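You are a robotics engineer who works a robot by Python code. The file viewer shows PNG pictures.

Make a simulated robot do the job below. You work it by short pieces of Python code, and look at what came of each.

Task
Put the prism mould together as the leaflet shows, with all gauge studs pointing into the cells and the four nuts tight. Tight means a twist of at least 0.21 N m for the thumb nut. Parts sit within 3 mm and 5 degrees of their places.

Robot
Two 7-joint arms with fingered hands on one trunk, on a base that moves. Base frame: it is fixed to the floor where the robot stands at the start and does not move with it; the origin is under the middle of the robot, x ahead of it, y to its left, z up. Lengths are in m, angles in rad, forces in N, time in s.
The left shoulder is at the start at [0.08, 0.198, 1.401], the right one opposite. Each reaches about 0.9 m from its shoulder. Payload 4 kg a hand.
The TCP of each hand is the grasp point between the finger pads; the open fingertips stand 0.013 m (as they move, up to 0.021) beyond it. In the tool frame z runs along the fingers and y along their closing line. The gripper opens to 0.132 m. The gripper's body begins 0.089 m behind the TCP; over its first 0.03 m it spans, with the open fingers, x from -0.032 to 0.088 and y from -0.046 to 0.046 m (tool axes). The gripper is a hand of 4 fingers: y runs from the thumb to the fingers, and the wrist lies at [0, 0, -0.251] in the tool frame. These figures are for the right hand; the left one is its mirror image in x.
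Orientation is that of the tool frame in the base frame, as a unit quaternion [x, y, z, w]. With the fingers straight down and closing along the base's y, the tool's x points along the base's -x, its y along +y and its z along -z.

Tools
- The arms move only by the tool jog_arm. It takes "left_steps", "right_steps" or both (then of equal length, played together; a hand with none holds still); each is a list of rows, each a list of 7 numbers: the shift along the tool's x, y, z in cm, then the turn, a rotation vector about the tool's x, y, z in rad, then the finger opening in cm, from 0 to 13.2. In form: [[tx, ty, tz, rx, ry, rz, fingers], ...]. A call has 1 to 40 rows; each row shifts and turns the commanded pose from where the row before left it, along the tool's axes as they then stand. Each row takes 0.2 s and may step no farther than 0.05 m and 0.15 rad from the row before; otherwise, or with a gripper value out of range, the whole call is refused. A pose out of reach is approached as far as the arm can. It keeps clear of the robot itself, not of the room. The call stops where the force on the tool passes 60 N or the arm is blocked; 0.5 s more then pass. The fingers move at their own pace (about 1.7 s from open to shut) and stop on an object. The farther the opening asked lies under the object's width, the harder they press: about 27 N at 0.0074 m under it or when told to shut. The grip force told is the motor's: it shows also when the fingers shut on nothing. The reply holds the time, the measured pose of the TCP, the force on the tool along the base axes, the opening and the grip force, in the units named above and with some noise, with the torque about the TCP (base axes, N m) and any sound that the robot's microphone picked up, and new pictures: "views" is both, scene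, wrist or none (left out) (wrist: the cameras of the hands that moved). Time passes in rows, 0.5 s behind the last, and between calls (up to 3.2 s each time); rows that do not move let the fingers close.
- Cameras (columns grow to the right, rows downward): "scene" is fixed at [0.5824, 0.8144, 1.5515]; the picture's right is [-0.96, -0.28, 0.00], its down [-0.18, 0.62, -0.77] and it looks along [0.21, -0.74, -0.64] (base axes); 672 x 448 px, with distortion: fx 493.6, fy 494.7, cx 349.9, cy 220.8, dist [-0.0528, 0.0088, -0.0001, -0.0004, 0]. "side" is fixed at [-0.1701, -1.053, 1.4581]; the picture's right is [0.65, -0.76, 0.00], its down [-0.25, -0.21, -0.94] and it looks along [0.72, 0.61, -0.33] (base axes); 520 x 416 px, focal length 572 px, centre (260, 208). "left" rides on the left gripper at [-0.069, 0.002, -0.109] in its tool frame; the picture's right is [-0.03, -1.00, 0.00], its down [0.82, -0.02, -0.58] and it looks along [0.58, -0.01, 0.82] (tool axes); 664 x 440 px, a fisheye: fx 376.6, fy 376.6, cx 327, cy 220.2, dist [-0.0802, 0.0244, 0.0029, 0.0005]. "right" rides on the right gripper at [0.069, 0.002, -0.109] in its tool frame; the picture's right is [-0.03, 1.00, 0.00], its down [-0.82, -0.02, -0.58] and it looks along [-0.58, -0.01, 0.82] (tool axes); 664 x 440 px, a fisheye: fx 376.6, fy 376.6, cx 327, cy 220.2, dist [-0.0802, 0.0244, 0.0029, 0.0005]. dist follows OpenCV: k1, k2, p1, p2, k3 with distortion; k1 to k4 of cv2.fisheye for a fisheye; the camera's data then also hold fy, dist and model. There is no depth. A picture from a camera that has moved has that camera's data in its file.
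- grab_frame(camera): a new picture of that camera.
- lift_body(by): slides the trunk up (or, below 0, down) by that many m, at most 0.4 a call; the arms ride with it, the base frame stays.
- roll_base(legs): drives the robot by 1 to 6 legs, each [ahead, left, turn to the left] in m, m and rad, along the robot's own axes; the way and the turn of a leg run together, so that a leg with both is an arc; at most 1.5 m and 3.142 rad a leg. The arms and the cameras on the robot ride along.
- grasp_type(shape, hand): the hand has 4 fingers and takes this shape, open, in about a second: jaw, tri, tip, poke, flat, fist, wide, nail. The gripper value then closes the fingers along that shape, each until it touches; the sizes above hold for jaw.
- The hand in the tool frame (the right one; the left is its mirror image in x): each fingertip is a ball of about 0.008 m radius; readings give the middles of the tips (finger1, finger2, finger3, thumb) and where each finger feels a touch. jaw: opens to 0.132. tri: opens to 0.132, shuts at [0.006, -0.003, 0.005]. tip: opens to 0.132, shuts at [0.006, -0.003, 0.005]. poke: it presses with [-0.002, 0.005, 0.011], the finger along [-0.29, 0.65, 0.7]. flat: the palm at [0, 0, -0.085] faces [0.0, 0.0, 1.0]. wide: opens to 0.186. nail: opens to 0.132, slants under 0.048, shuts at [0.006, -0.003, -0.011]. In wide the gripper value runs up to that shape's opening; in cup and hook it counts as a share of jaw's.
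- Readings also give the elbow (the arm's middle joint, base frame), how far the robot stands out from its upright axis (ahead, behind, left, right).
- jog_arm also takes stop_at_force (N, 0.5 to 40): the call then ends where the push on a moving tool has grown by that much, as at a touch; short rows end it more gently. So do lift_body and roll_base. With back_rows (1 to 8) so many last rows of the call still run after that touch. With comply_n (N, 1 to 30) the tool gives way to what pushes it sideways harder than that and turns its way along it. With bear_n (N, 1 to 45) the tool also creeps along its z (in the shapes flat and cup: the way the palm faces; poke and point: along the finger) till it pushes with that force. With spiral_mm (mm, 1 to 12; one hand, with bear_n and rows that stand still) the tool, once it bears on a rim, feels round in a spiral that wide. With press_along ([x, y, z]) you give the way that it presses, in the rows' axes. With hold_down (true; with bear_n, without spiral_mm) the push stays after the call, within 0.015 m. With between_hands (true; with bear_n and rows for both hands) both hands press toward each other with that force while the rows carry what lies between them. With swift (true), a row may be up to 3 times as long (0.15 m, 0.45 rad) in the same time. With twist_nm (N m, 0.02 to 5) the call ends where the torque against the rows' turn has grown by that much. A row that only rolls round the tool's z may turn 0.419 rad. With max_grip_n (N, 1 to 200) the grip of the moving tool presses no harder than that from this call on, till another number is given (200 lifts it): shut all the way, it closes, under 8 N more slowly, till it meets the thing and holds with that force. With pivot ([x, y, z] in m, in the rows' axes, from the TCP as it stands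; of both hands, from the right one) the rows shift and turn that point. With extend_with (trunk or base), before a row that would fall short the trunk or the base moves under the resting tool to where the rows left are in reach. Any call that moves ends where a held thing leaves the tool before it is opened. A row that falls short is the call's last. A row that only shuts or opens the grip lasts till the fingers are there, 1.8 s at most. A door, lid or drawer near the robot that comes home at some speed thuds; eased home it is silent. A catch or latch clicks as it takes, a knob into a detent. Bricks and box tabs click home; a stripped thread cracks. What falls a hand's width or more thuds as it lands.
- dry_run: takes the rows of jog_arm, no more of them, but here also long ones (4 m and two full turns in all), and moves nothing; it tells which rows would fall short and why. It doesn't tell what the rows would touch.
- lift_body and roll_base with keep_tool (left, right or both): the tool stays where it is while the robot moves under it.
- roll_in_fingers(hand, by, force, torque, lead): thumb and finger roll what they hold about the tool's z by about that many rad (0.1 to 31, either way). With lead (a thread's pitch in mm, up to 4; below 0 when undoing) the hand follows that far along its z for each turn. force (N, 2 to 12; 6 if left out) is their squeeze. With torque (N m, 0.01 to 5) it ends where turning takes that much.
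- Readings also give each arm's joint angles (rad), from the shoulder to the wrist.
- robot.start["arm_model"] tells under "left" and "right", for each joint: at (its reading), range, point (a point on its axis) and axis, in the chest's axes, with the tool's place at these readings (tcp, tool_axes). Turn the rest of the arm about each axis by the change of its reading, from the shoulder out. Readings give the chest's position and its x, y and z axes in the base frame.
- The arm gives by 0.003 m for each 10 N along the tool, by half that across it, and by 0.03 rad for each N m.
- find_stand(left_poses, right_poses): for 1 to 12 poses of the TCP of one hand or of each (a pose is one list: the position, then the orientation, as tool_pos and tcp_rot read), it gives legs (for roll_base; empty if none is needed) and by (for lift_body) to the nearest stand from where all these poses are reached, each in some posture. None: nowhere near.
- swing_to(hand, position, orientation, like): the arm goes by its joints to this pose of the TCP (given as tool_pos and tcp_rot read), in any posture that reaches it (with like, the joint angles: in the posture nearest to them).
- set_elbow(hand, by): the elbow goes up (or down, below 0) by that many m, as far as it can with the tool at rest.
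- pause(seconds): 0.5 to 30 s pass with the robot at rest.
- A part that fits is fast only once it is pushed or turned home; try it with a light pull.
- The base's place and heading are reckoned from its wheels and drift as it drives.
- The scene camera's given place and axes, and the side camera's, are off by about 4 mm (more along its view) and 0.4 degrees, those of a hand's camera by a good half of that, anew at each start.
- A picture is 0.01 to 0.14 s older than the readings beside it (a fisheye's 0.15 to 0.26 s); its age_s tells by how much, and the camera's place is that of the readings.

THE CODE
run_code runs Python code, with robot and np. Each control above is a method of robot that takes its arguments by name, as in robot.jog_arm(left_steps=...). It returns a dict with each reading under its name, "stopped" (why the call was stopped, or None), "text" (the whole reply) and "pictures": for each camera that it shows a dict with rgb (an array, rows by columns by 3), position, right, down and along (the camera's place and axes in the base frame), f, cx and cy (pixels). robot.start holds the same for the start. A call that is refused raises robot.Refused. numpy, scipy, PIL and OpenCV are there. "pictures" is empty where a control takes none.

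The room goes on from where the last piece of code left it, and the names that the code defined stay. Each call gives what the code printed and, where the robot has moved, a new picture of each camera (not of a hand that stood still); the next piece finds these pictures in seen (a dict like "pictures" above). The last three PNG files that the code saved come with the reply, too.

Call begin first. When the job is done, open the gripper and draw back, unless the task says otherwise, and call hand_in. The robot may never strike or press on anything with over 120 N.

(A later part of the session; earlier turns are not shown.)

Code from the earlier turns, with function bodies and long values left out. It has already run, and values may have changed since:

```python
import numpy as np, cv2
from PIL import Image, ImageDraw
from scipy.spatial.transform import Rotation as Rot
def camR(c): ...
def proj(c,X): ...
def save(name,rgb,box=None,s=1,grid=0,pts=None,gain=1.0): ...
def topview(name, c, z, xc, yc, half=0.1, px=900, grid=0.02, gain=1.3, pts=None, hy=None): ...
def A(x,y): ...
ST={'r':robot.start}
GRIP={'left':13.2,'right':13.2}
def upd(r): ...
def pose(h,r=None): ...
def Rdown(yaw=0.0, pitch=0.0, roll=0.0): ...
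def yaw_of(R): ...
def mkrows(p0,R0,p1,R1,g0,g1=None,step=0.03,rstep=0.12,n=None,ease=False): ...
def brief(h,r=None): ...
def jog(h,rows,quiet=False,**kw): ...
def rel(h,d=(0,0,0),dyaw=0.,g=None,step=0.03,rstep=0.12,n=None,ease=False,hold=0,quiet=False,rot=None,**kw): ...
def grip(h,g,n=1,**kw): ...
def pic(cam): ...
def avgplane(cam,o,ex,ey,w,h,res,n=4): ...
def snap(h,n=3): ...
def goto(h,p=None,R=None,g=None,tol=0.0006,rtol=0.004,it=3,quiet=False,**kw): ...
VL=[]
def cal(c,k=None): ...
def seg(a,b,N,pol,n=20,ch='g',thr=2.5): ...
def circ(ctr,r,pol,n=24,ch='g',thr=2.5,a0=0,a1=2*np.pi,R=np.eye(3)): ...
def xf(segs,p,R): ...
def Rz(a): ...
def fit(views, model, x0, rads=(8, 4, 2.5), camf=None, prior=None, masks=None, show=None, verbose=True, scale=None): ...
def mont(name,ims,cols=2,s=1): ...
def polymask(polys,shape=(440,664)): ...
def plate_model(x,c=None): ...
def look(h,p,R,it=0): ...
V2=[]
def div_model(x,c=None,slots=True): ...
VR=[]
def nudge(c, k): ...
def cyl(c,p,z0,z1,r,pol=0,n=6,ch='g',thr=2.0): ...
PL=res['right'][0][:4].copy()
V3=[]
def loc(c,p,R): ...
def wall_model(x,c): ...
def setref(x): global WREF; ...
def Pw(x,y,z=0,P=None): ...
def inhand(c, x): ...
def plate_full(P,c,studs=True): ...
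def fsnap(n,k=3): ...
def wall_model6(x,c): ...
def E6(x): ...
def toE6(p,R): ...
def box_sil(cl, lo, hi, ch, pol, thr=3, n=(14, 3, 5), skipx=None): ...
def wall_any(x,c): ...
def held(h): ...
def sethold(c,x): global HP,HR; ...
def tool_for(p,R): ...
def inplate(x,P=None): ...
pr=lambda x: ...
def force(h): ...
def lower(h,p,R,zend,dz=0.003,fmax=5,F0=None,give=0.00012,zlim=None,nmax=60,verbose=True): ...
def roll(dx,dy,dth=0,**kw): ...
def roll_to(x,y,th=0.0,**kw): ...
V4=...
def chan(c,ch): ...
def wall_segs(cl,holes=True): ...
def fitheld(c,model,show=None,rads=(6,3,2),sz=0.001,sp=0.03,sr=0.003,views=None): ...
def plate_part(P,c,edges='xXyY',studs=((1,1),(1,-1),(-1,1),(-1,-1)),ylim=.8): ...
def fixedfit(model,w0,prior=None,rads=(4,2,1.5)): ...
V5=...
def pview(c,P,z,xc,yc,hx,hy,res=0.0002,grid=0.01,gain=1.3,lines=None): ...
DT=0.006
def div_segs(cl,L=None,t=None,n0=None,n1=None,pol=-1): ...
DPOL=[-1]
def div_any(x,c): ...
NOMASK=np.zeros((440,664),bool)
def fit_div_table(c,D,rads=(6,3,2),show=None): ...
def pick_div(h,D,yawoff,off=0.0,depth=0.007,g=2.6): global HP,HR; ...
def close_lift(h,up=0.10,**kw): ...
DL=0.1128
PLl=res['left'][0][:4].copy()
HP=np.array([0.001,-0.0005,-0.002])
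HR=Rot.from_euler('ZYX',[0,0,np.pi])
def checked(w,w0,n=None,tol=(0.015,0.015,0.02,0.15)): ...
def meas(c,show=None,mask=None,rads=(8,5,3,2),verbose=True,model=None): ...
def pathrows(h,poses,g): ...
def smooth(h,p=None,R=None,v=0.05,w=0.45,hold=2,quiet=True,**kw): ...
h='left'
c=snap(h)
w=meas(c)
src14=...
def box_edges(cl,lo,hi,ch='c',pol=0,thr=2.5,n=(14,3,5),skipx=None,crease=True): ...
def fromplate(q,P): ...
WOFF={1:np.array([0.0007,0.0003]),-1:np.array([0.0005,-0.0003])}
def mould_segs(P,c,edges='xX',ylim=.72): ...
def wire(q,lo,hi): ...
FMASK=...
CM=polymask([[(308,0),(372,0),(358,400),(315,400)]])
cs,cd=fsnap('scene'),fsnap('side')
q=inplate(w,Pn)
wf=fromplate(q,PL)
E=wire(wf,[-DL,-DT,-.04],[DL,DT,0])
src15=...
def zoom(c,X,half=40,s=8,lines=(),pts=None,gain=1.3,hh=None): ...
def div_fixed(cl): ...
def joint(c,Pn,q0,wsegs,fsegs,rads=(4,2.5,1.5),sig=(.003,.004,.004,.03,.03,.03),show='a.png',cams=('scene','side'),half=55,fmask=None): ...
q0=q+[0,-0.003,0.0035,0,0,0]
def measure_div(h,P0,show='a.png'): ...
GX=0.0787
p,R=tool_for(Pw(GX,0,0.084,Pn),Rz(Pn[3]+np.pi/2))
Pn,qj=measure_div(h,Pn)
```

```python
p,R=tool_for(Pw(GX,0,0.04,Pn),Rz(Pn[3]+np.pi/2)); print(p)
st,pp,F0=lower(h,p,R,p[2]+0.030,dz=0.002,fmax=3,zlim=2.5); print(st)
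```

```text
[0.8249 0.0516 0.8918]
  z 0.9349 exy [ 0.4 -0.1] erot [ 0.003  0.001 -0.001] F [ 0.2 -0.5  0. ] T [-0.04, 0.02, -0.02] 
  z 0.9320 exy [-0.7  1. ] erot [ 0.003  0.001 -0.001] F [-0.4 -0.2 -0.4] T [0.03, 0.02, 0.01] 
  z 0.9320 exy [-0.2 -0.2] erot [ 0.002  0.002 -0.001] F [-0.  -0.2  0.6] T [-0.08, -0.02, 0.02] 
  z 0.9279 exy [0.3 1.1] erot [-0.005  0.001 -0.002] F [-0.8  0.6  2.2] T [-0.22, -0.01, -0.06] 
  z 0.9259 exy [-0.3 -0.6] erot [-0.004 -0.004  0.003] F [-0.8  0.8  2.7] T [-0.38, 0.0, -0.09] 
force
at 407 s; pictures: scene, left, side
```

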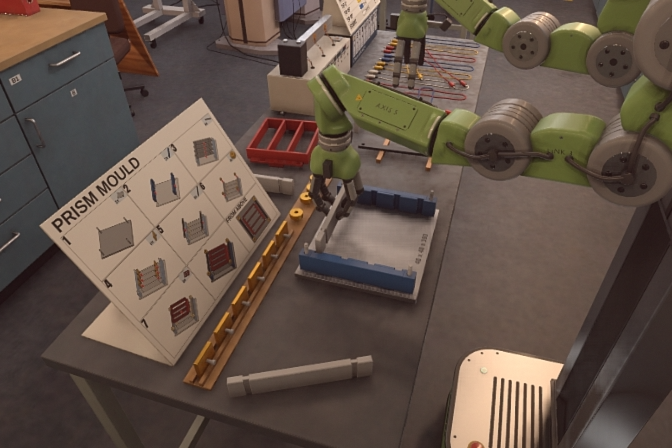

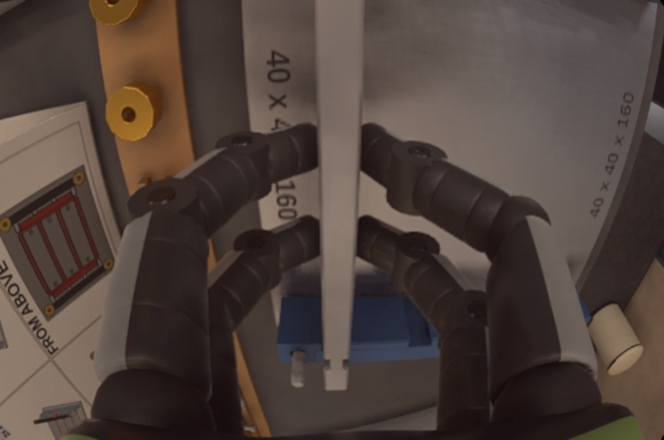

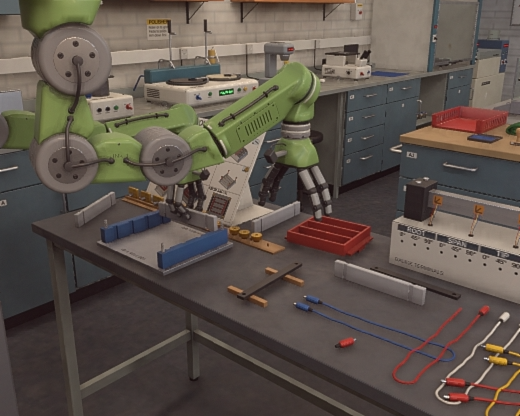

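```python
Pn,qj=measure_div(h,Pn)
def ends(q,L=DL,H=0.04):
    return [np.round((np.array(q[:3])+E6(q).apply([s*L,0,-H]))*1000,1) for s in(1,-1)]
print(ends(qj))
cs,cd=fsnap('scene'),fsnap('side')
mont('b.png',[zoom(cs,Pw(0.079,-0.113,0.045),22,14),zoom(cs,Pw(0.079,0.113,0.045),22,14),zoom(cd,Pw(0.079,-0.113,0.045),22,14)],3)
```

```text
n [89] med|res| [0.06]
  Pn [ 0.7476  0.0564  0.8654 -0.0175]
n [67, 58, 66] med|res| [0.27, 0.42, 0.32]
  joint q [79.1 -1.3 75. ] [ 1.572  0.046 -0.006]
  in hand [  2.8   1.8 -14.4] [-0.028 -0.042  3.131]
[array([ 79.3, 109.5,  29.8]), array([  79.4, -115.8,   40.2])]
at 407 s; pictures: scene, side, a.png, b.png
```

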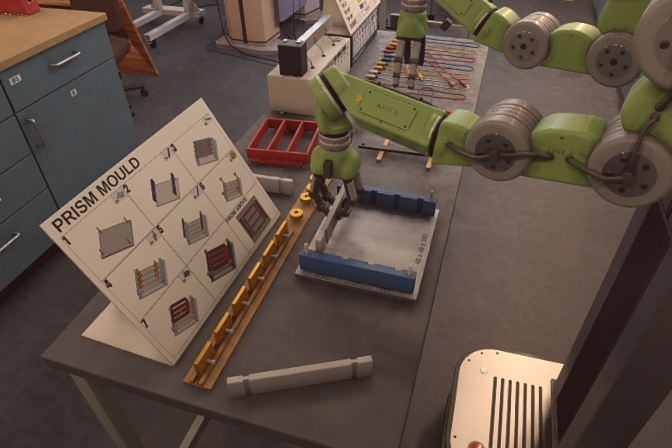

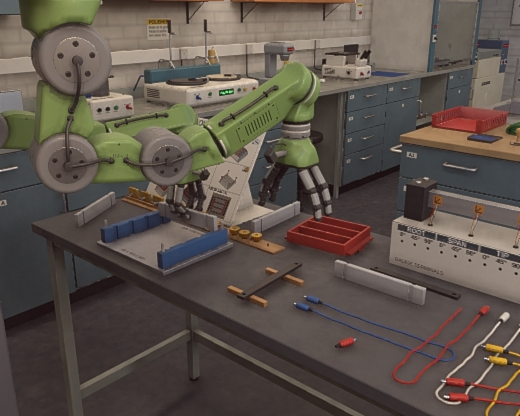

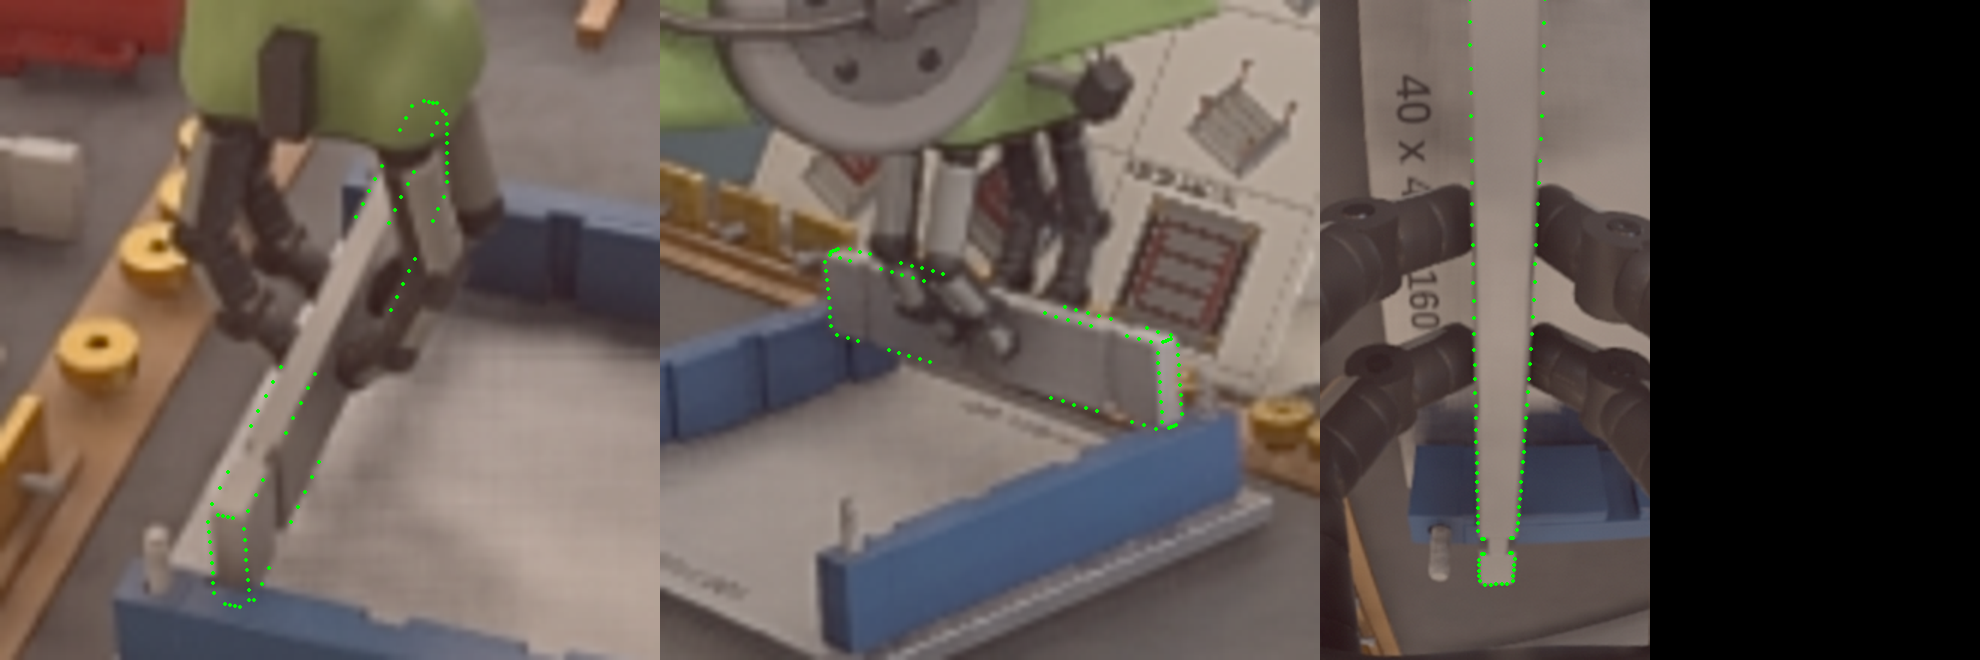

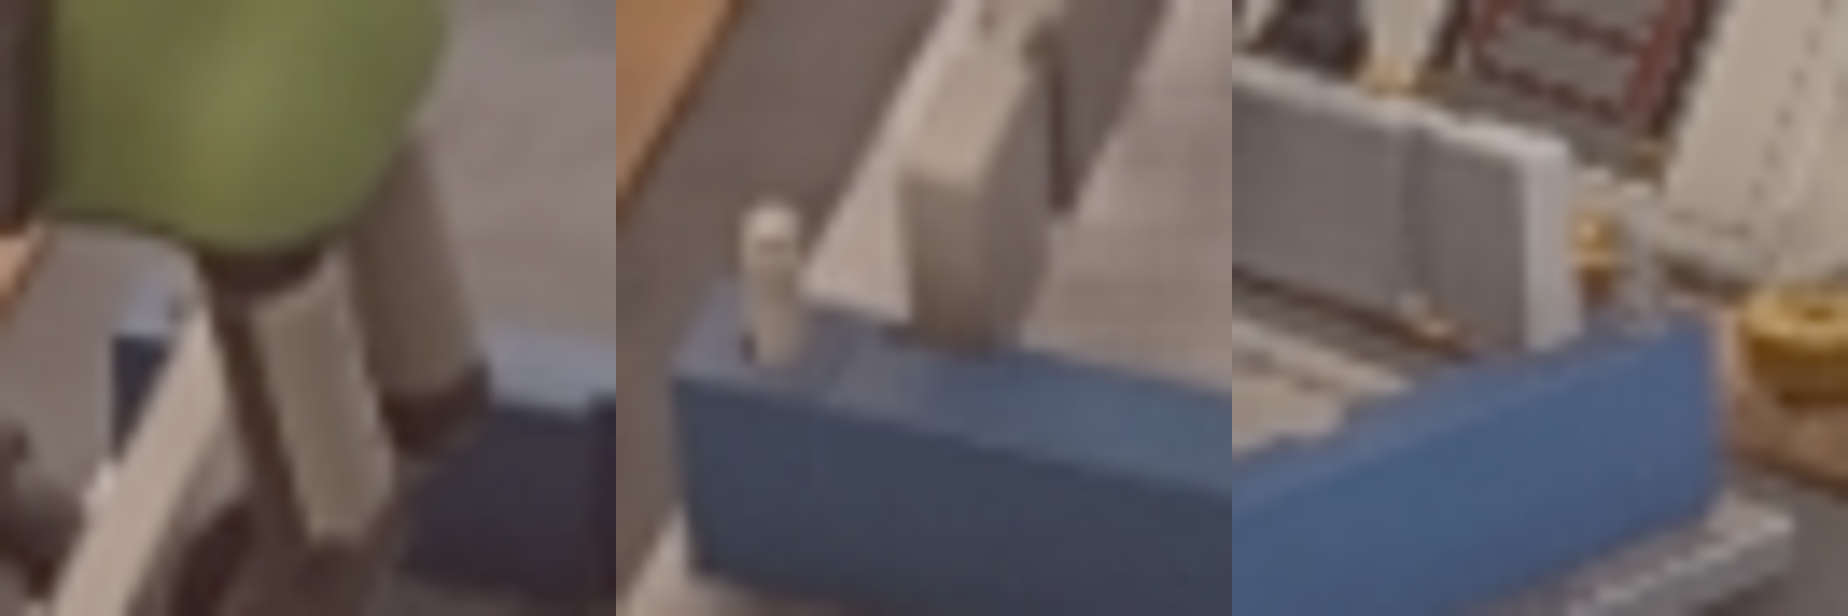

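```python
def rep(h,F0):
    p1,R1=pose(h); print('  ',p1,'F',np.round(force(h)-F0,1),'T',ST['r'][h+'_wrist_torque'],ST['r']['stopped'] or '')
for i in range(3):
    rel(h,[0,0.0009,0.0003],hold=3,quiet=True,stop_at_force=5); rep(h,F0)
Pn,qj=measure_div(h,Pn); print(ends(qj))
```

```text
[0.8249 0.0504 0.9271] F [-0.5  0.   2.3] T [-0.31, 0.04, -0.13] 
   [0.8265 0.0529 0.9292] F [-0.5 -0.8  1.9] T [-0.28, 0.07, -0.03] 
   [0.8262 0.0531 0.9285] F [-0.2 -0.7  1.7] T [-0.25, -0.02, -0.02] 
n [91] med|res| [0.05]
  Pn [ 0.7456  0.0565  0.8639 -0.0168]
n [81, 61, 62] med|res| [0.19, 0.31, 0.36]
  joint q [79.4  0.3 76.1] [ 1.577  0.03  -0.011]
  in hand [  2.3  -1.3 -11.4] [-0.029 -0.027  3.124]
[array([ 79.1, 111.8,  32.7]), array([  80.6, -113.7,   39.5])]
at 411 s; pictures: scene, side, a.png
```

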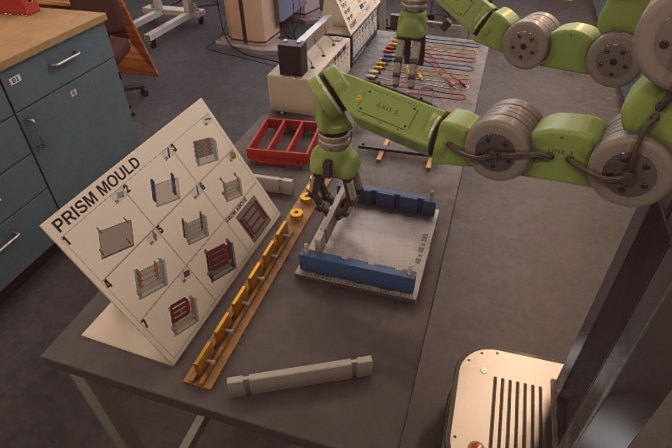

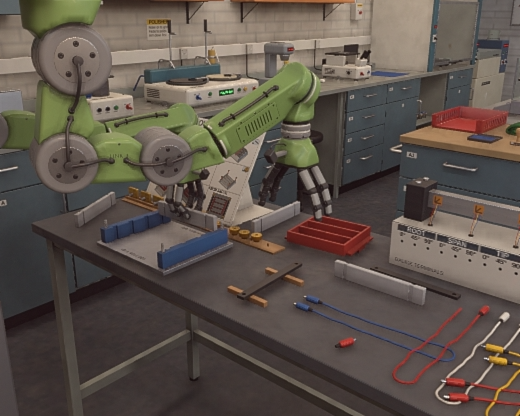

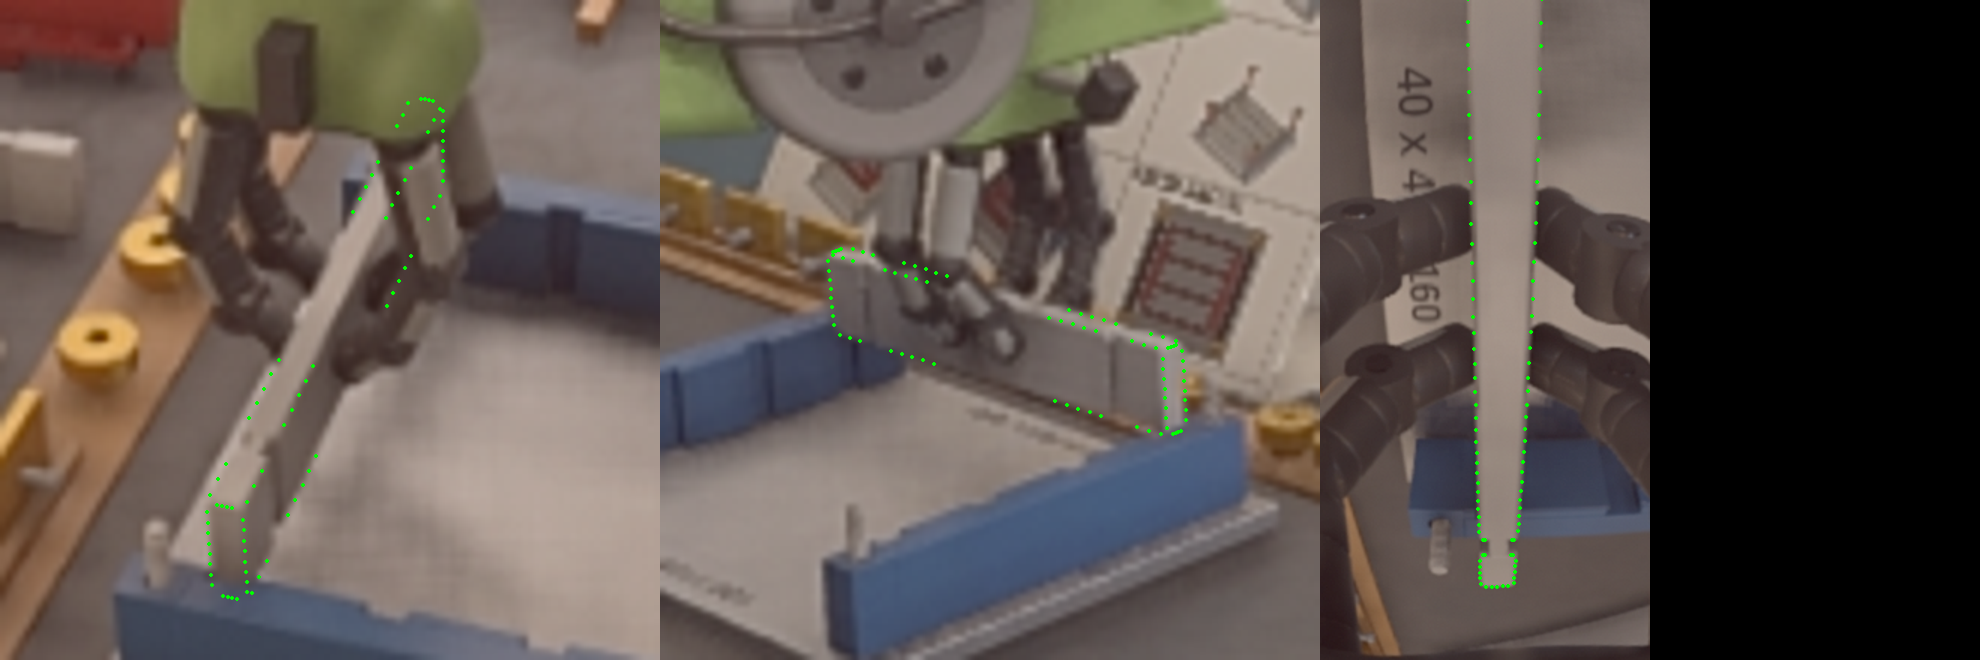

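```python
for i in range(6):
    upd(robot.pause(seconds=0.5)); c=snap(h,1)
    print(ST['r']['t'],c['tp'],np.round(c['tR'].inv().apply(c['position']-c['tp'])*1000,1),np.round(c['tR'].inv().apply(c['along']),4),np.round(force(h)-F0,1),ST['r'][h+'_wrist_torque'])
for c in VL[:6]+V2: print(np.round(c['tR'].inv().apply(c['position']-c['tp'])*1000,1))
```

```text
411.4 [0.8262 0.0531 0.9285] [ -69.    -0.5 -108.8] [ 0.5768 -0.0126  0.8168] [-0.1 -0.6  2.4] [-0.2, -0.02, -0.03]
411.9 [0.8262 0.0531 0.9285] [ -68.9   -0.5 -108.8] [ 0.5768 -0.0126  0.8168] [-0.2 -0.7  2.1] [-0.23, 0.03, -0.05]
412.4 [0.8262 0.0531 0.9285] [ -68.9   -0.5 -108.8] [ 0.5768 -0.0126  0.8168] [ 0.2 -0.7  2.2] [-0.24, -0.04, -0.02]
412.9 [0.8262 0.0531 0.9285] [ -68.9   -0.5 -108.8] [ 0.5768 -0.0126  0.8168] [-0.3 -0.7  2.1] [-0.22, -0.02, -0.04]
413.4 [0.8262 0.0531 0.9285] [ -68.9   -0.5 -108.7] [ 0.5768 -0.0126  0.8168] [ 0.2 -0.2  2.3] [-0.23, 0.02, -0.02]
413.9 [0.8262 0.0531 0.9285] [ -68.9   -0.5 -108.7] [ 0.5768 -0.0126  0.8168] [ 0.1 -0.6  1.9] [-0.25, 0.02, -0.03]
[ -68.6    1.6 -109.5]
[ -70.6    1.5 -110.2]
[ -70.7    2.6 -110.5]
[ -68.5    2.  -110.6]
[ -68.7    1.3 -110.5]
[ -67.4    0.2 -111.3]
[ -69.5    1.7 -108.8]
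[ -70.3    3.  -109.9]
[ -68.9    1.4 -110.2]
[ -70.     0.6 -111.5]
[ -69.6    1.9 -109.4]
at 414 s; pictures: scene, side
```

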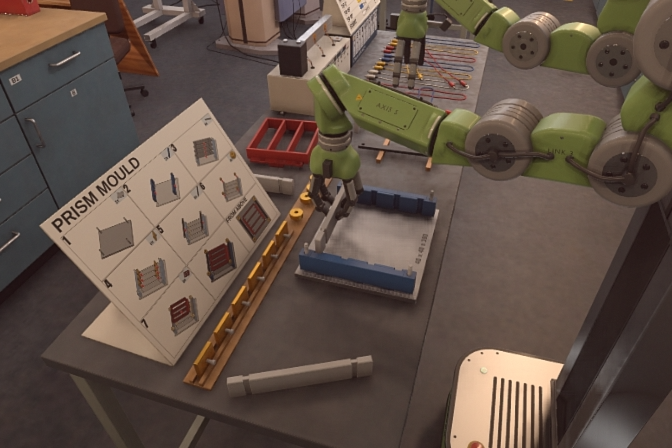

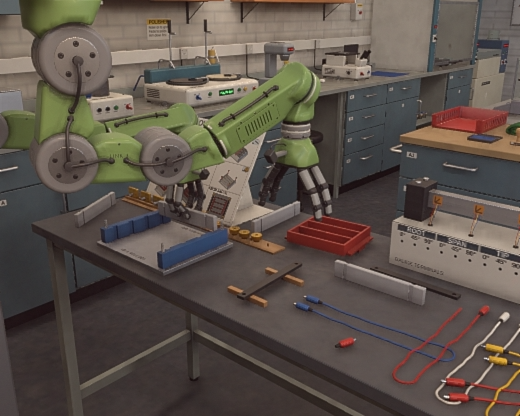

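```python
CT={}
for hh,V in(('left',VL+V2),('right',VR+V3+V4+V5)):
    o=np.array([c['tR'].inv().apply(c['position']-c['tp']) for c in V]); Rs=Rot.concatenate([c['tR'].inv()*Rot.from_matrix(camR(c).T) for c in V])
    CT[hh]=(o.mean(0),Rs.mean()); print(hh,o.mean(0),o.std(0),(Rs*Rs.mean().inv()).as_rotvec().std(0))
src16=r'''
def snap(h,n=3):
    cs=[pic(h) for i in range(n)]
    c=dict(cs[0]); g=[x['rgb'].astype(float) for x in cs]; m=np.mean([x.mean() for x in g])
    c['rgb']=np.clip(np.mean([x*m/x.mean() for x in g],0),0,255).astype(np.uint8)
    c['cam']=h
    if h in('left','right'):
        c['tR']=Rot.from_matrix(camR(c).T)*CT[h][1].inv(); c['tp']=c['position']-c['tR'].apply(CT[h][0])
        c['tips']=np.array(ST['r'][h+'_fingertips']); c['base']=ST['r']['robot x, y, heading']; LAST[h]=c
    return c
LAST={}
def smrows(p0,R0,p,R,g,v=0.05,w=0.45,Tmin=0.6):
    rv=(R0.inv()*R).as_rotvec(); T=max(np.linalg.norm(p-p0)/v,np.linalg.norm(rv)/w,Tmin); N=int(np.ceil(T/0.2))
    ss=np.r_[0,0.5-0.5*np.cos(np.pi*np.arange(1,N+1)/N)]; rows=[]
    for a,b in zip(ss[:-1],ss[1:]):
        rows.append([float(x) for x in list((R0*Rot.from_rotvec(rv*a)).inv().apply((p-p0)*(b-a))*100)+list(rv*(b-a))+[g]])
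    return rows
def fromview(c,p,R,v=0.02,w=0.2,hold=3,maxd=0.08,**kw):
    # go to a tool pose given in the frame of picture c (taken where the hand stands now)
    h=c['cam']; p=np.array(p,float)
    assert np.linalg.norm(p-c['tp'])<maxd,(p,c['tp'])
    r=jog(h,smrows(c['tp'],c['tR'],p,R,GRIP[h],v,w)+[[0]*6+[GRIP[h]]]*hold,quiet=True,**kw)
    if 'out of reach' in r['text']: brief(h); raise RuntimeError('short')
    return r
def servo(h,Pn,qt,**kw):
    w=fromplate(np.r_[qt,0,0][:6],Pn); p,R=tool_for(w[:3],E6(w))
    return fromview(LAST[h],p,R,**kw)
def held(h):
    c=LAST.get(h); p,R=pose(h)
    if c is not None and np.linalg.norm(c['tp']-p)<0.004: p,R=c['tp'],c['tR']
    return p+R.apply(HP),R*HR
def nudge_(h,d=(0,0,0),rot=(0,0,0),about=None,step=0.0016,hold=3,**kw):
    p0,R0=pose(h); Q=Rot.from_rotvec(rot); d=np.array(d,float)
    if about is not None: d=d+np.array(about)-Q.apply(about)
    rows=mkrows(p0,R0,p0+d,Q*R0,GRIP[h],step=step,rstep=0.02)+[[0]*6+[GRIP[h]]]*hold
    return upd(robot.jog_arm(**{h+'_steps':rows},**kw))
def rep(h,F0):
    p1,R1=pose(h); print('  ',p1,'F',np.round(force(h)-F0,1),'T',ST['r'][h+'_wrist_torque'],(ST['r']['stopped'] or '')[:30])
def sink(h,dist,dz=0.002,fmax=4,zlim=3,F0=None,give=0.0001,tlim=9,verbose=True,step=0.0016):
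    if F0 is None: upd(robot.pause(seconds=1.0)); F0=force(h)
    done=0; lat=np.zeros(2); T0=None
    while done<dist-1e-6:
        d=min(dz,dist-done); r=nudge_(h,[lat[0],lat[1],-d],stop_at_force=fmax,step=step); done+=d
        F=force(h)-F0
        if verbose: rep(h,F0)
        if r['stopped']: return 'stop',F0
        if F[2]>zlim: return 'force',F0
        if np.abs(r[h+'_wrist_torque'][:2]).max()>tlim: return 'torque',F0
        lat=np.clip(F[:2]*give,-0.0005,0.0005) if np.linalg.norm(F[:2])>1.2 else np.zeros(2)
    return 'end',F0
'''
open('util16.py','w').write(src16); exec(src16)
Pn,qj=measure_div(h,Pn); print(ends(qj))
nudge_(h,[-0.0003,0.0007,0],rot=[0,0,-0.007],about=[0,0.113,0]); rep(h,F0)
Pn,qj=measure_div(h,Pn); print(ends(qj))
```

```text
left [-0.0694  0.0016 -0.1103] [0.001  0.0007 0.0007] [0.0013 0.0018 0.0013]
right [ 0.0695  0.0019 -0.1086] [0.0009 0.0011 0.0009] [0.0014 0.0015 0.0014]
n [91] med|res| [0.05]
  Pn [ 0.7456  0.0566  0.8638 -0.0168]
n [78, 62, 64] med|res| [0.17, 0.31, 0.39]
  joint q [79.4  0.3 76.1] [ 1.577  0.031 -0.014]
  in hand [  1.9   0.5 -13. ] [-0.03  -0.027  3.123]
[array([ 79.2, 111.8,  32.7]), array([  80.7, -113.6,   39.6])]
   [0.8249 0.0551 0.9262] F [ 0.2 -0.2 -0.7] T [-0.06, -0.02, -0.03] 
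n [90] med|res| [0.06]
  Pn [ 0.7456  0.0569  0.8654 -0.016 ]
n [72, 61, 57] med|res| [0.27, 0.46, 0.35]
  joint q [78.8  1.5 74.5] [ 1.57   0.    -0.012]
  in hand [  1.7   0.2 -12.9] [-0.033  0.002  3.12 ]
[array([ 79.4, 114.3,  34.5]), array([  79.2, -111.3,   34.5])]
at 416 s; pictures: scene, side, a.png
```

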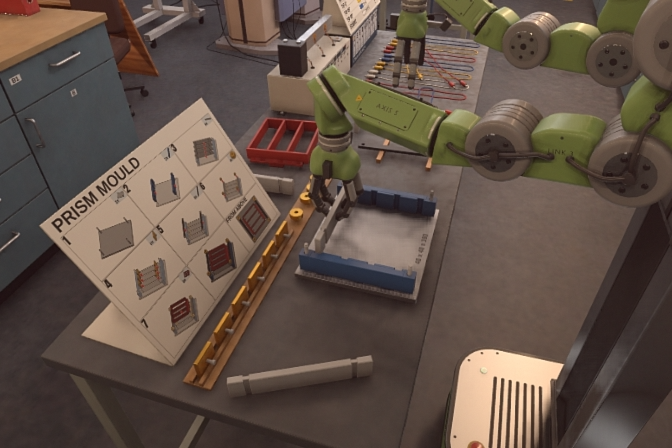

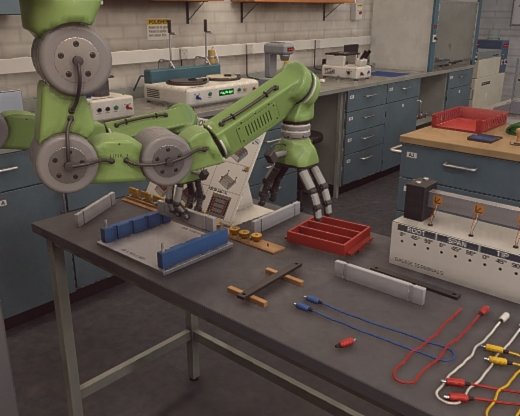

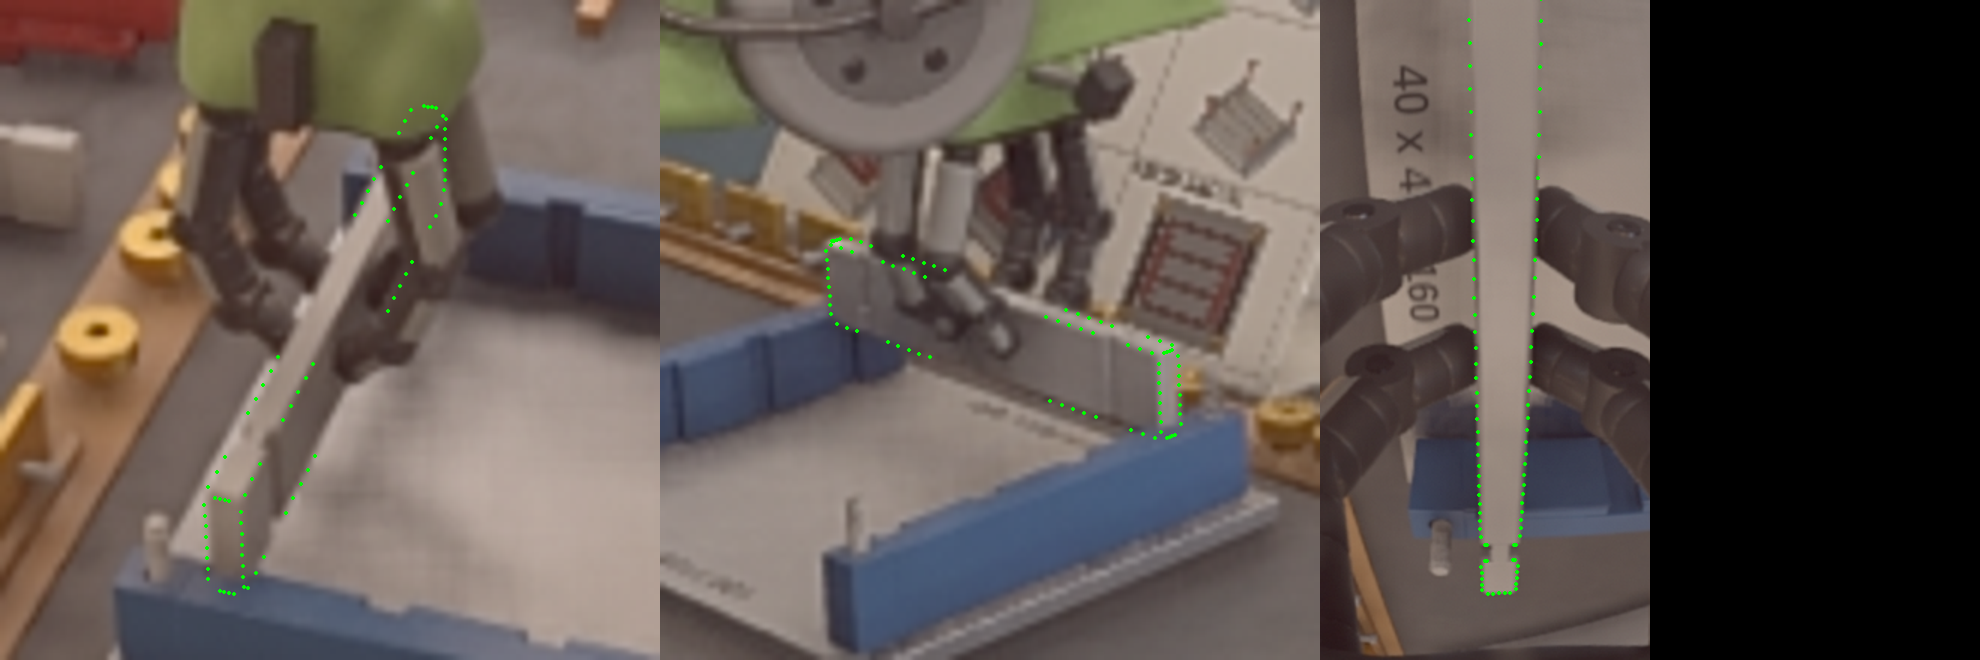

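```python
nudge_(h,[-0.0003,-0.0008,-0.001])
st,F0=sink(h,0.040,dz=0.005,fmax=9,zlim=7.5,F0=F0); print(st)
```

```text
[0.825  0.054  0.9214] F [1.  0.1 0.1] T [0.02, -0.01, -0.03] 
   [0.8246 0.0529 0.9167] F [ 0.1  0.1 -0.4] T [-0.02, -0.02, -0.06] 
   [0.8228 0.0535 0.9129] F [ 0.3  0.1 -0.2] T [-0.01, -0.01, -0.03] 
   [0.8236 0.0531 0.9064] F [ 0.1 -0.2 -0.1] T [0.01, -0.03, -0.01] 
   [0.8226 0.0527 0.9021] F [ 0.  -0.2  0. ] T [0.01, 0.01, -0.04] 
   [0.8233 0.0539 0.8981] F [ 0.7 -0.1  0.1] T [0.05, 0.0, 0.03] 
   [0.8227 0.0529 0.8929] F [-0.4  0.4  0.1] T [-0.01, 0.02, 0.0] 
   [0.8234 0.0521 0.8926] F [0.  1.  8.8] T [0.0, 0.04, 0.02] stopped in row 6 (left hand): 
stop
at 431 s; pictures: scene, left, side
```

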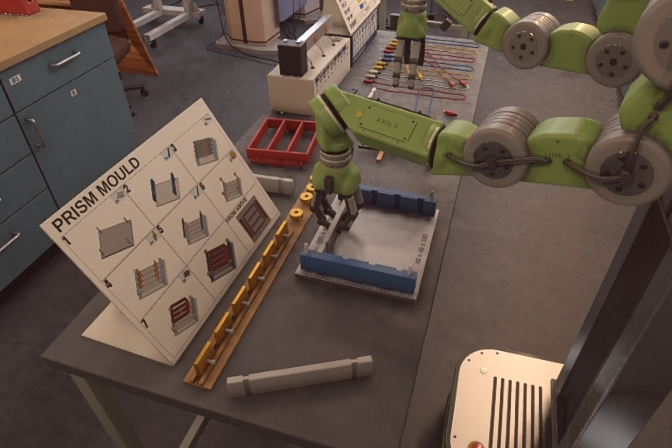

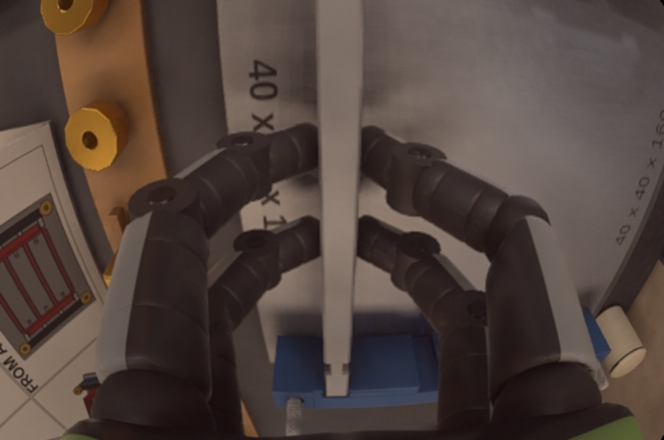

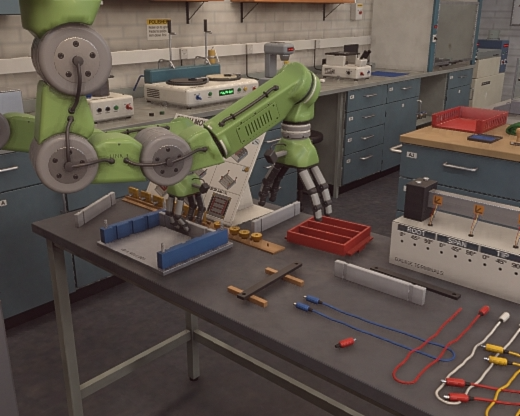

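```python
src17=r'''
def pick_div(h,D,yawoff,off=0.0,depth=0.014,g=2.6):
    DPOL[0]=-1
    tg=lambda D:(np.array(D[:3])+Rz(D[3]).apply([off,0,0]),Rdown(D[3]+yawoff))
    grip(h,g,quiet=True)
    p,R=tg(D); smooth(h,p+[0,0,0.025],R,v=0.07,hold=3)
    c=snap(h); D=checked(fit_div_table(c,D,rads=(8,4,2)),D); print('hover',D)
    p,R=tg(D); fromview(c,p+[0,0,0.018],R,hold=1)
    r=nudge_(h,[0,0,-0.018-depth],step=0.004,stop_at_force=3)
    if r['stopped']: brief(h); raise RuntimeError('touch')
    for i in range(4):
        c=snap(h); D=checked(fit_div_table(c,D,rads=(5,3,2),show='a.png' if i==0 else None),D); p,R=tg(D); p[2]-=depth
        e=c['tR'].inv().apply(p-c['tp']); ea=(R*c['tR'].inv()).as_rotvec(); print('  err tool',np.round(e*1000,1),np.round(ea,3))
        if abs(e[1])<0.0005 and abs(e[0])<0.002 and abs(e[2])<0.002 and np.abs(ea).max()<0.007: break
        if i<3: fromview(c,p,R)
    sethold(c,D)
    return D
def close_lift(h,z):
    grip(h,0.0,quiet=True); grip(h,0.0,n=2)
    p0,R0=pose(h); smooth(h,[p0[0],p0[1],z],v=0.035,hold=3); print('F',force(h),ST['r'][h+'_wrist_torque'])
'''
open('util17.py','w').write(src17); exec(src17)
grip(h,2.2,quiet=True); grip(h,2.2,n=2,quiet=True)
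nudge_(h,[0,0,0.03],step=0.006,hold=0); p0,R0=pose(h); smooth(h,[p0[0],p0[1],0.99],v=0.08)
c=snap(h); c['mask']=FMASK|CM
smooth(h,[0.745,0.375,0.99],Rdown(-np.pi+0.48),v=0.12,w=0.5,hold=3)
c=snap(h)
topview('b.png',cal(c),0.8912,0.78,0.39,half=0.13,px=900,grid=0.02)
```

```text
at 441 s; pictures: scene, left, side, b.png
```

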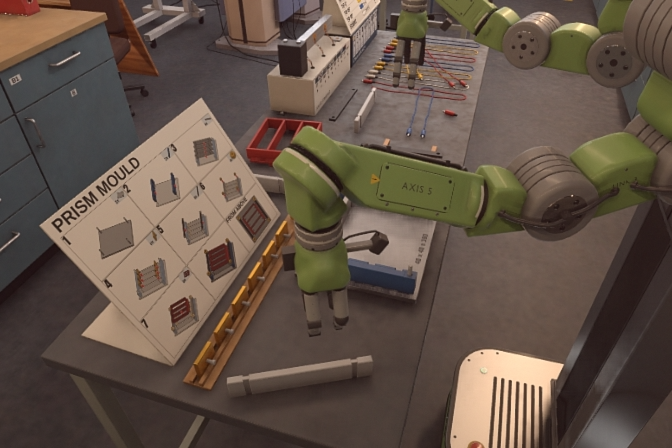

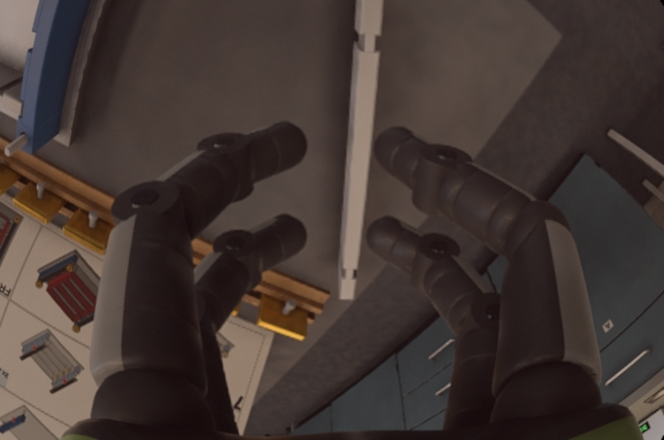

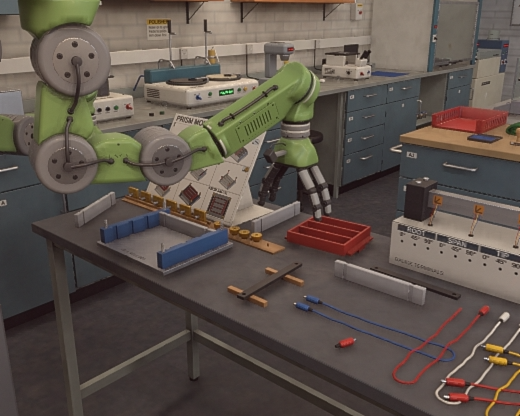

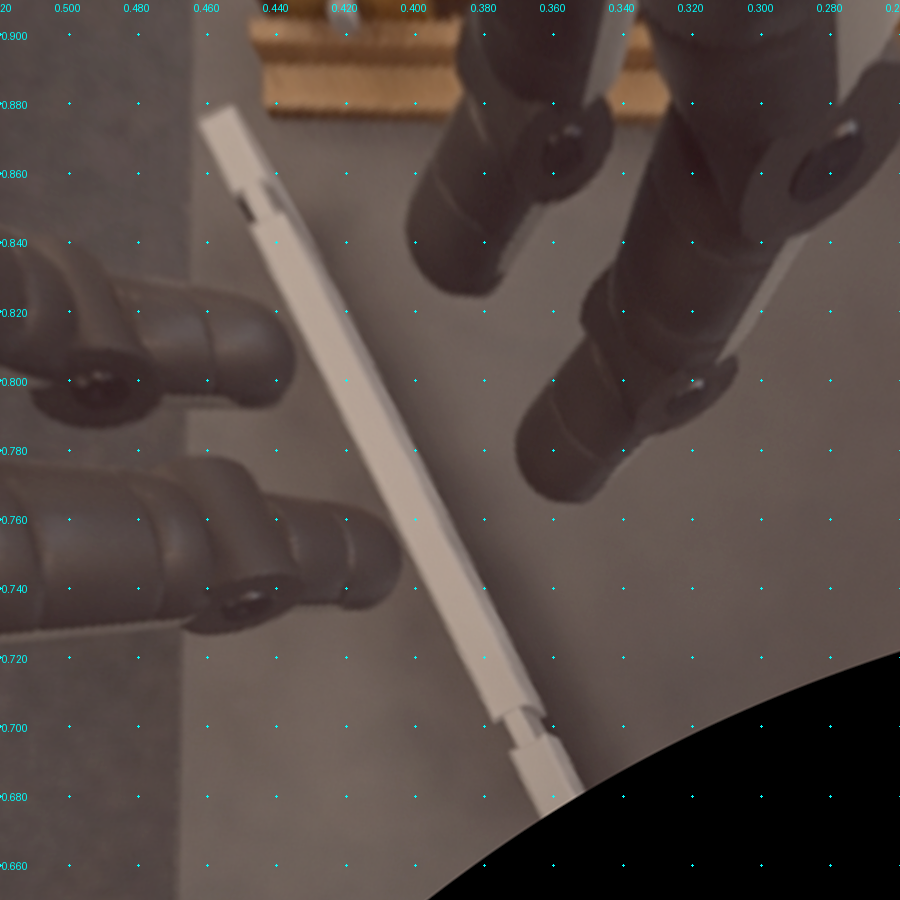

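```python
D2=[0.775,0.4065,0.8912,0.458]
D2=pick_div('left',D2,-np.pi)
close_lift('left',0.975)
GX=0.0267
p,R=tool_for(Pw(GX,0,0.04+0.04+0.008,PLl),Rz(PLl[3]+np.pi/2)); print(p,yaw_of(R))
assert np.linalg.norm(p[:2]-[0.773,0.054])<0.01
smooth(h,[p[0],p[1],0.975],R,v=0.06)
smooth(h,p,R,v=0.03)
Pn,qj=measure_div(h,Pn); print(ends(qj))
```

```text
n [91] med|res| [0.29]
hover [0.7743 0.4084 0.8912 0.4622]
n [78] med|res| [0.23]
  err tool [ 0.1  0.  -0.9] [-0.009  0.005  0.003]
n [76] med|res| [0.23]
  err tool [ 0.3 -0.1  0.4] [ 0.002 -0.002  0.002]
left t 451.4 pos [0.7752 0.4096 0.8776] yaw -153.6 z [-0.003 -0.005 -1.   ] F [-0.9, -0.4, -2.2] T [-0.03, -0.05, 0.04] gap 0.0093 grip 27.0 stop None
    left_touch: [[-0.018, 0.006, 0.0047], [0.018, 0.0062, 0.0038], [0.0181, -0.0061, 0.0035], [-0.0186, -0.0067, 0.004]]
    left joints allow a turn about the tool's z of: [2.269, -4.014]
F [ 0.02  0.26 -7.91] [0.0, 0.03, 0.02]
[0.7727 0.0544 0.9387] -1.5921187722764782
n [80] med|res| [0.06]
  Pn [ 0.747   0.0568  0.8651 -0.0175]
n [76, 63, 66] med|res| [0.24, 0.3, 0.26]
  joint q [25.9 -1.7 88.1] [1.559 0.001 0.015]
  in hand [  0.9   0.2 -13.8] [ 0.005 -0.    -3.133]
[array([ 26.6, 111.1,  48. ]), array([  24. , -114.5,   48.2])]
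at 465 s; pictures: scene, left, side, a.png
```

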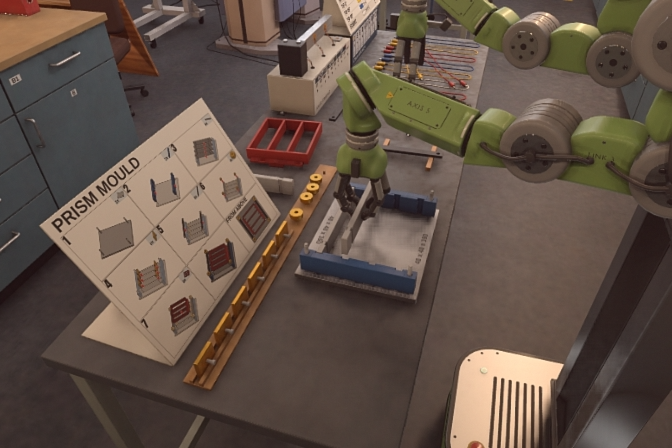

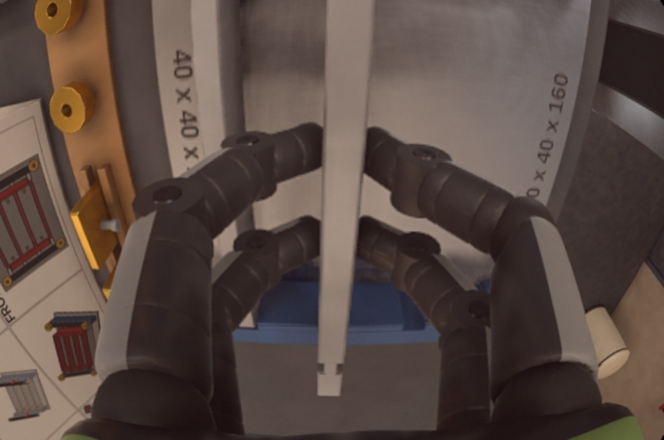

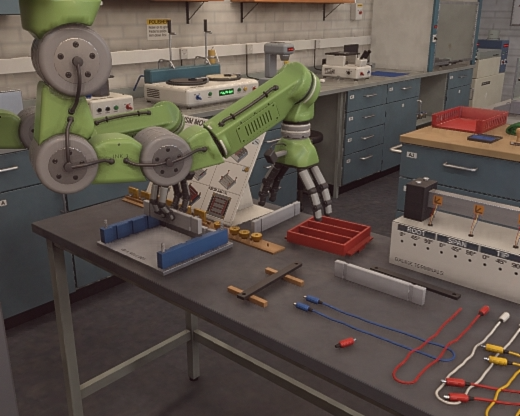

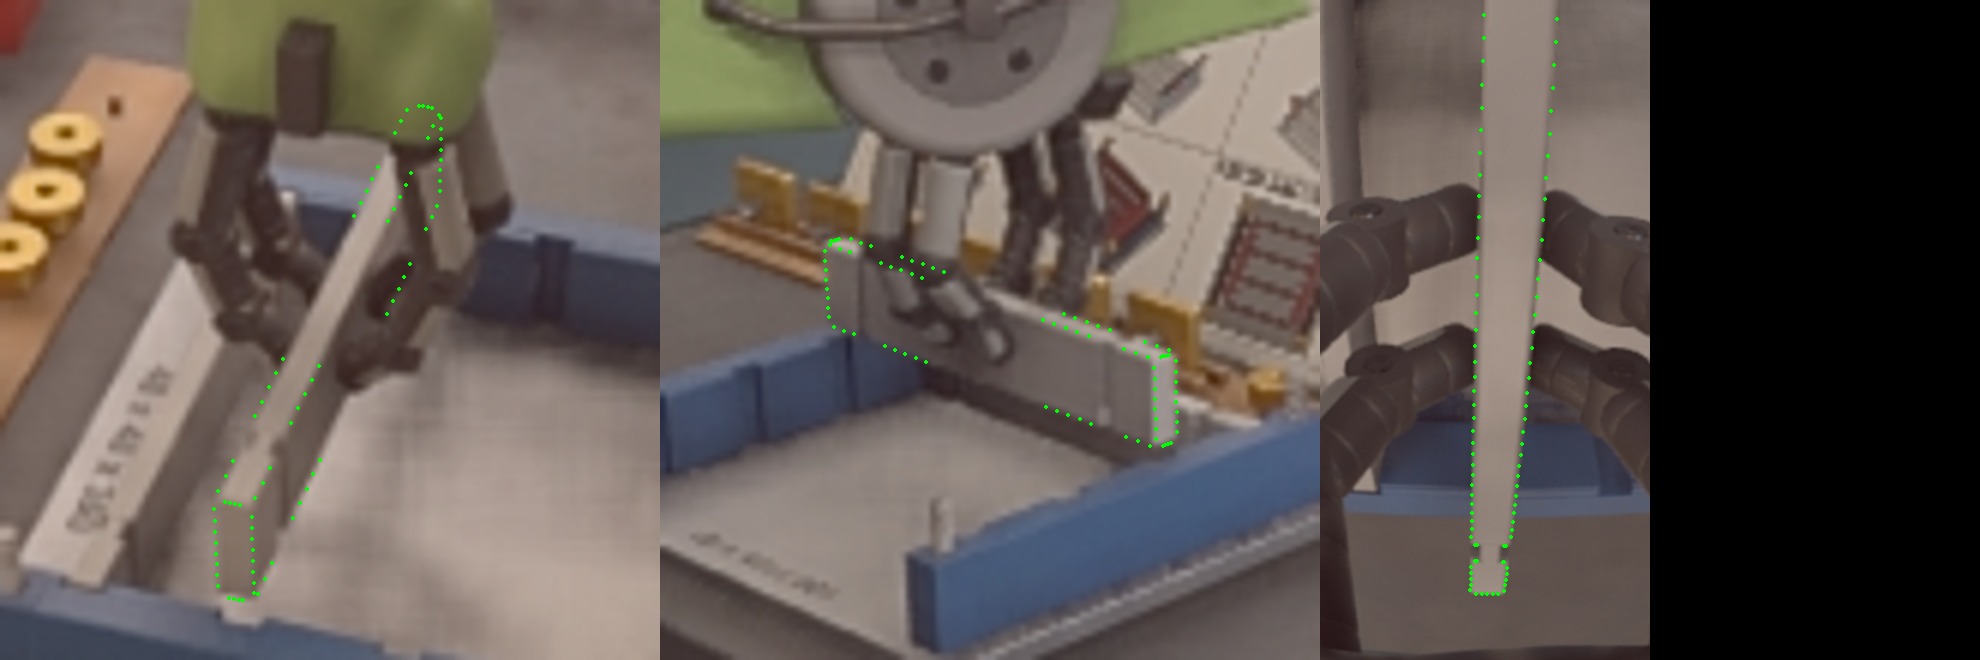

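```python
def seat_div(h,GX,Pn,qj,yawq,y0=0.0006):
    for i in range(3):
        servo(h,Pn,[GX,y0,0.084,yawq,0,qj[5]*0.5])
        Pn,qj=measure_div(h,Pn); e=ends(qj); print(e)
        if max(abs(e[0][0]-GX*1000),abs(e[1][0]-GX*1000))<0.7 and abs((e[0][1]+e[1][1])/2-y0*1000)<0.6: break
    st,F0=sink(h,0.012,dz=0.002,fmax=3,zlim=1.8,tlim=0.17); print(st)
    if st=='end':
        st,F0=sink(h,0.040,dz=0.006,fmax=9,zlim=7.5,F0=F0,step=0.003); print(st)
    return Pn,qj,st,F0
Pn,qj,st,F0=seat_div(h,GX,Pn,qj,np.pi/2)
```

```text
n [81] med|res| [0.06]
  Pn [ 0.7471  0.0562  0.8652 -0.0156]
n [80, 64, 64] med|res| [0.2, 0.3, 0.26]
  joint q [26.6  0.5 83.4] [ 1.568 -0.003  0.004]
  in hand [  1.5   0.2 -13.4] [ 0.005  0.001 -3.138]
[array([ 26.8, 113.4,  43.8]), array([  26.2, -112.2,   43.1])]
   [0.7728 0.056  0.9336] F [ 0.1 -0.  -0.3] T [-0.02, -0.02, -0.02] 
   [0.7737 0.0561 0.9313] F [-0.3  0.3 -0.5] T [0.0, 0.01, 0.0] 
   [0.7731 0.0552 0.93  ] F [-1.  -0.3  0. ] T [-0.07, -0.02, -0.12] 
   [0.7726 0.0561 0.9271] F [-1.2 -0.2  1.1] T [-0.08, 0.03, -0.07] 
   [0.7722 0.0546 0.9241] F [-0.7 -0.6 -0.2] T [-0.02, 0.05, -0.07] 
   [0.7731 0.0555 0.9234] F [-0.9 -0.3 -0.2] T [0.0, 0.0, -0.03] 
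end
   [0.7737 0.0565 0.9165] F [-0.7 -0.1 -0.1] T [-0.04, 0.03, -0.04] 
   [0.7738 0.0565 0.9121] F [-0.7 -0.4 -0.2] T [-0.05, 0.03, -0.05] 
   [0.7738 0.0567 0.9042] F [-0.7  0.  -0.3] T [-0.01, -0.03, -0.03] 
   [0.7728 0.0554 0.8989] F [-0.2  0.  -0.6] T [-0.02, 0.04, -0.06] 
   [0.7728 0.055  0.8932] F [-0.1  0.1  0. ] T [-0.04, 0.01, -0.04] 
   [0.7735 0.0564 0.892 ] F [-0.4 -0.1  3.3] T [-0.09, -0.01, -0.09] stopped in row 4 (left hand): 
stop
at 484 s; pictures: scene, left, side, a.png
```

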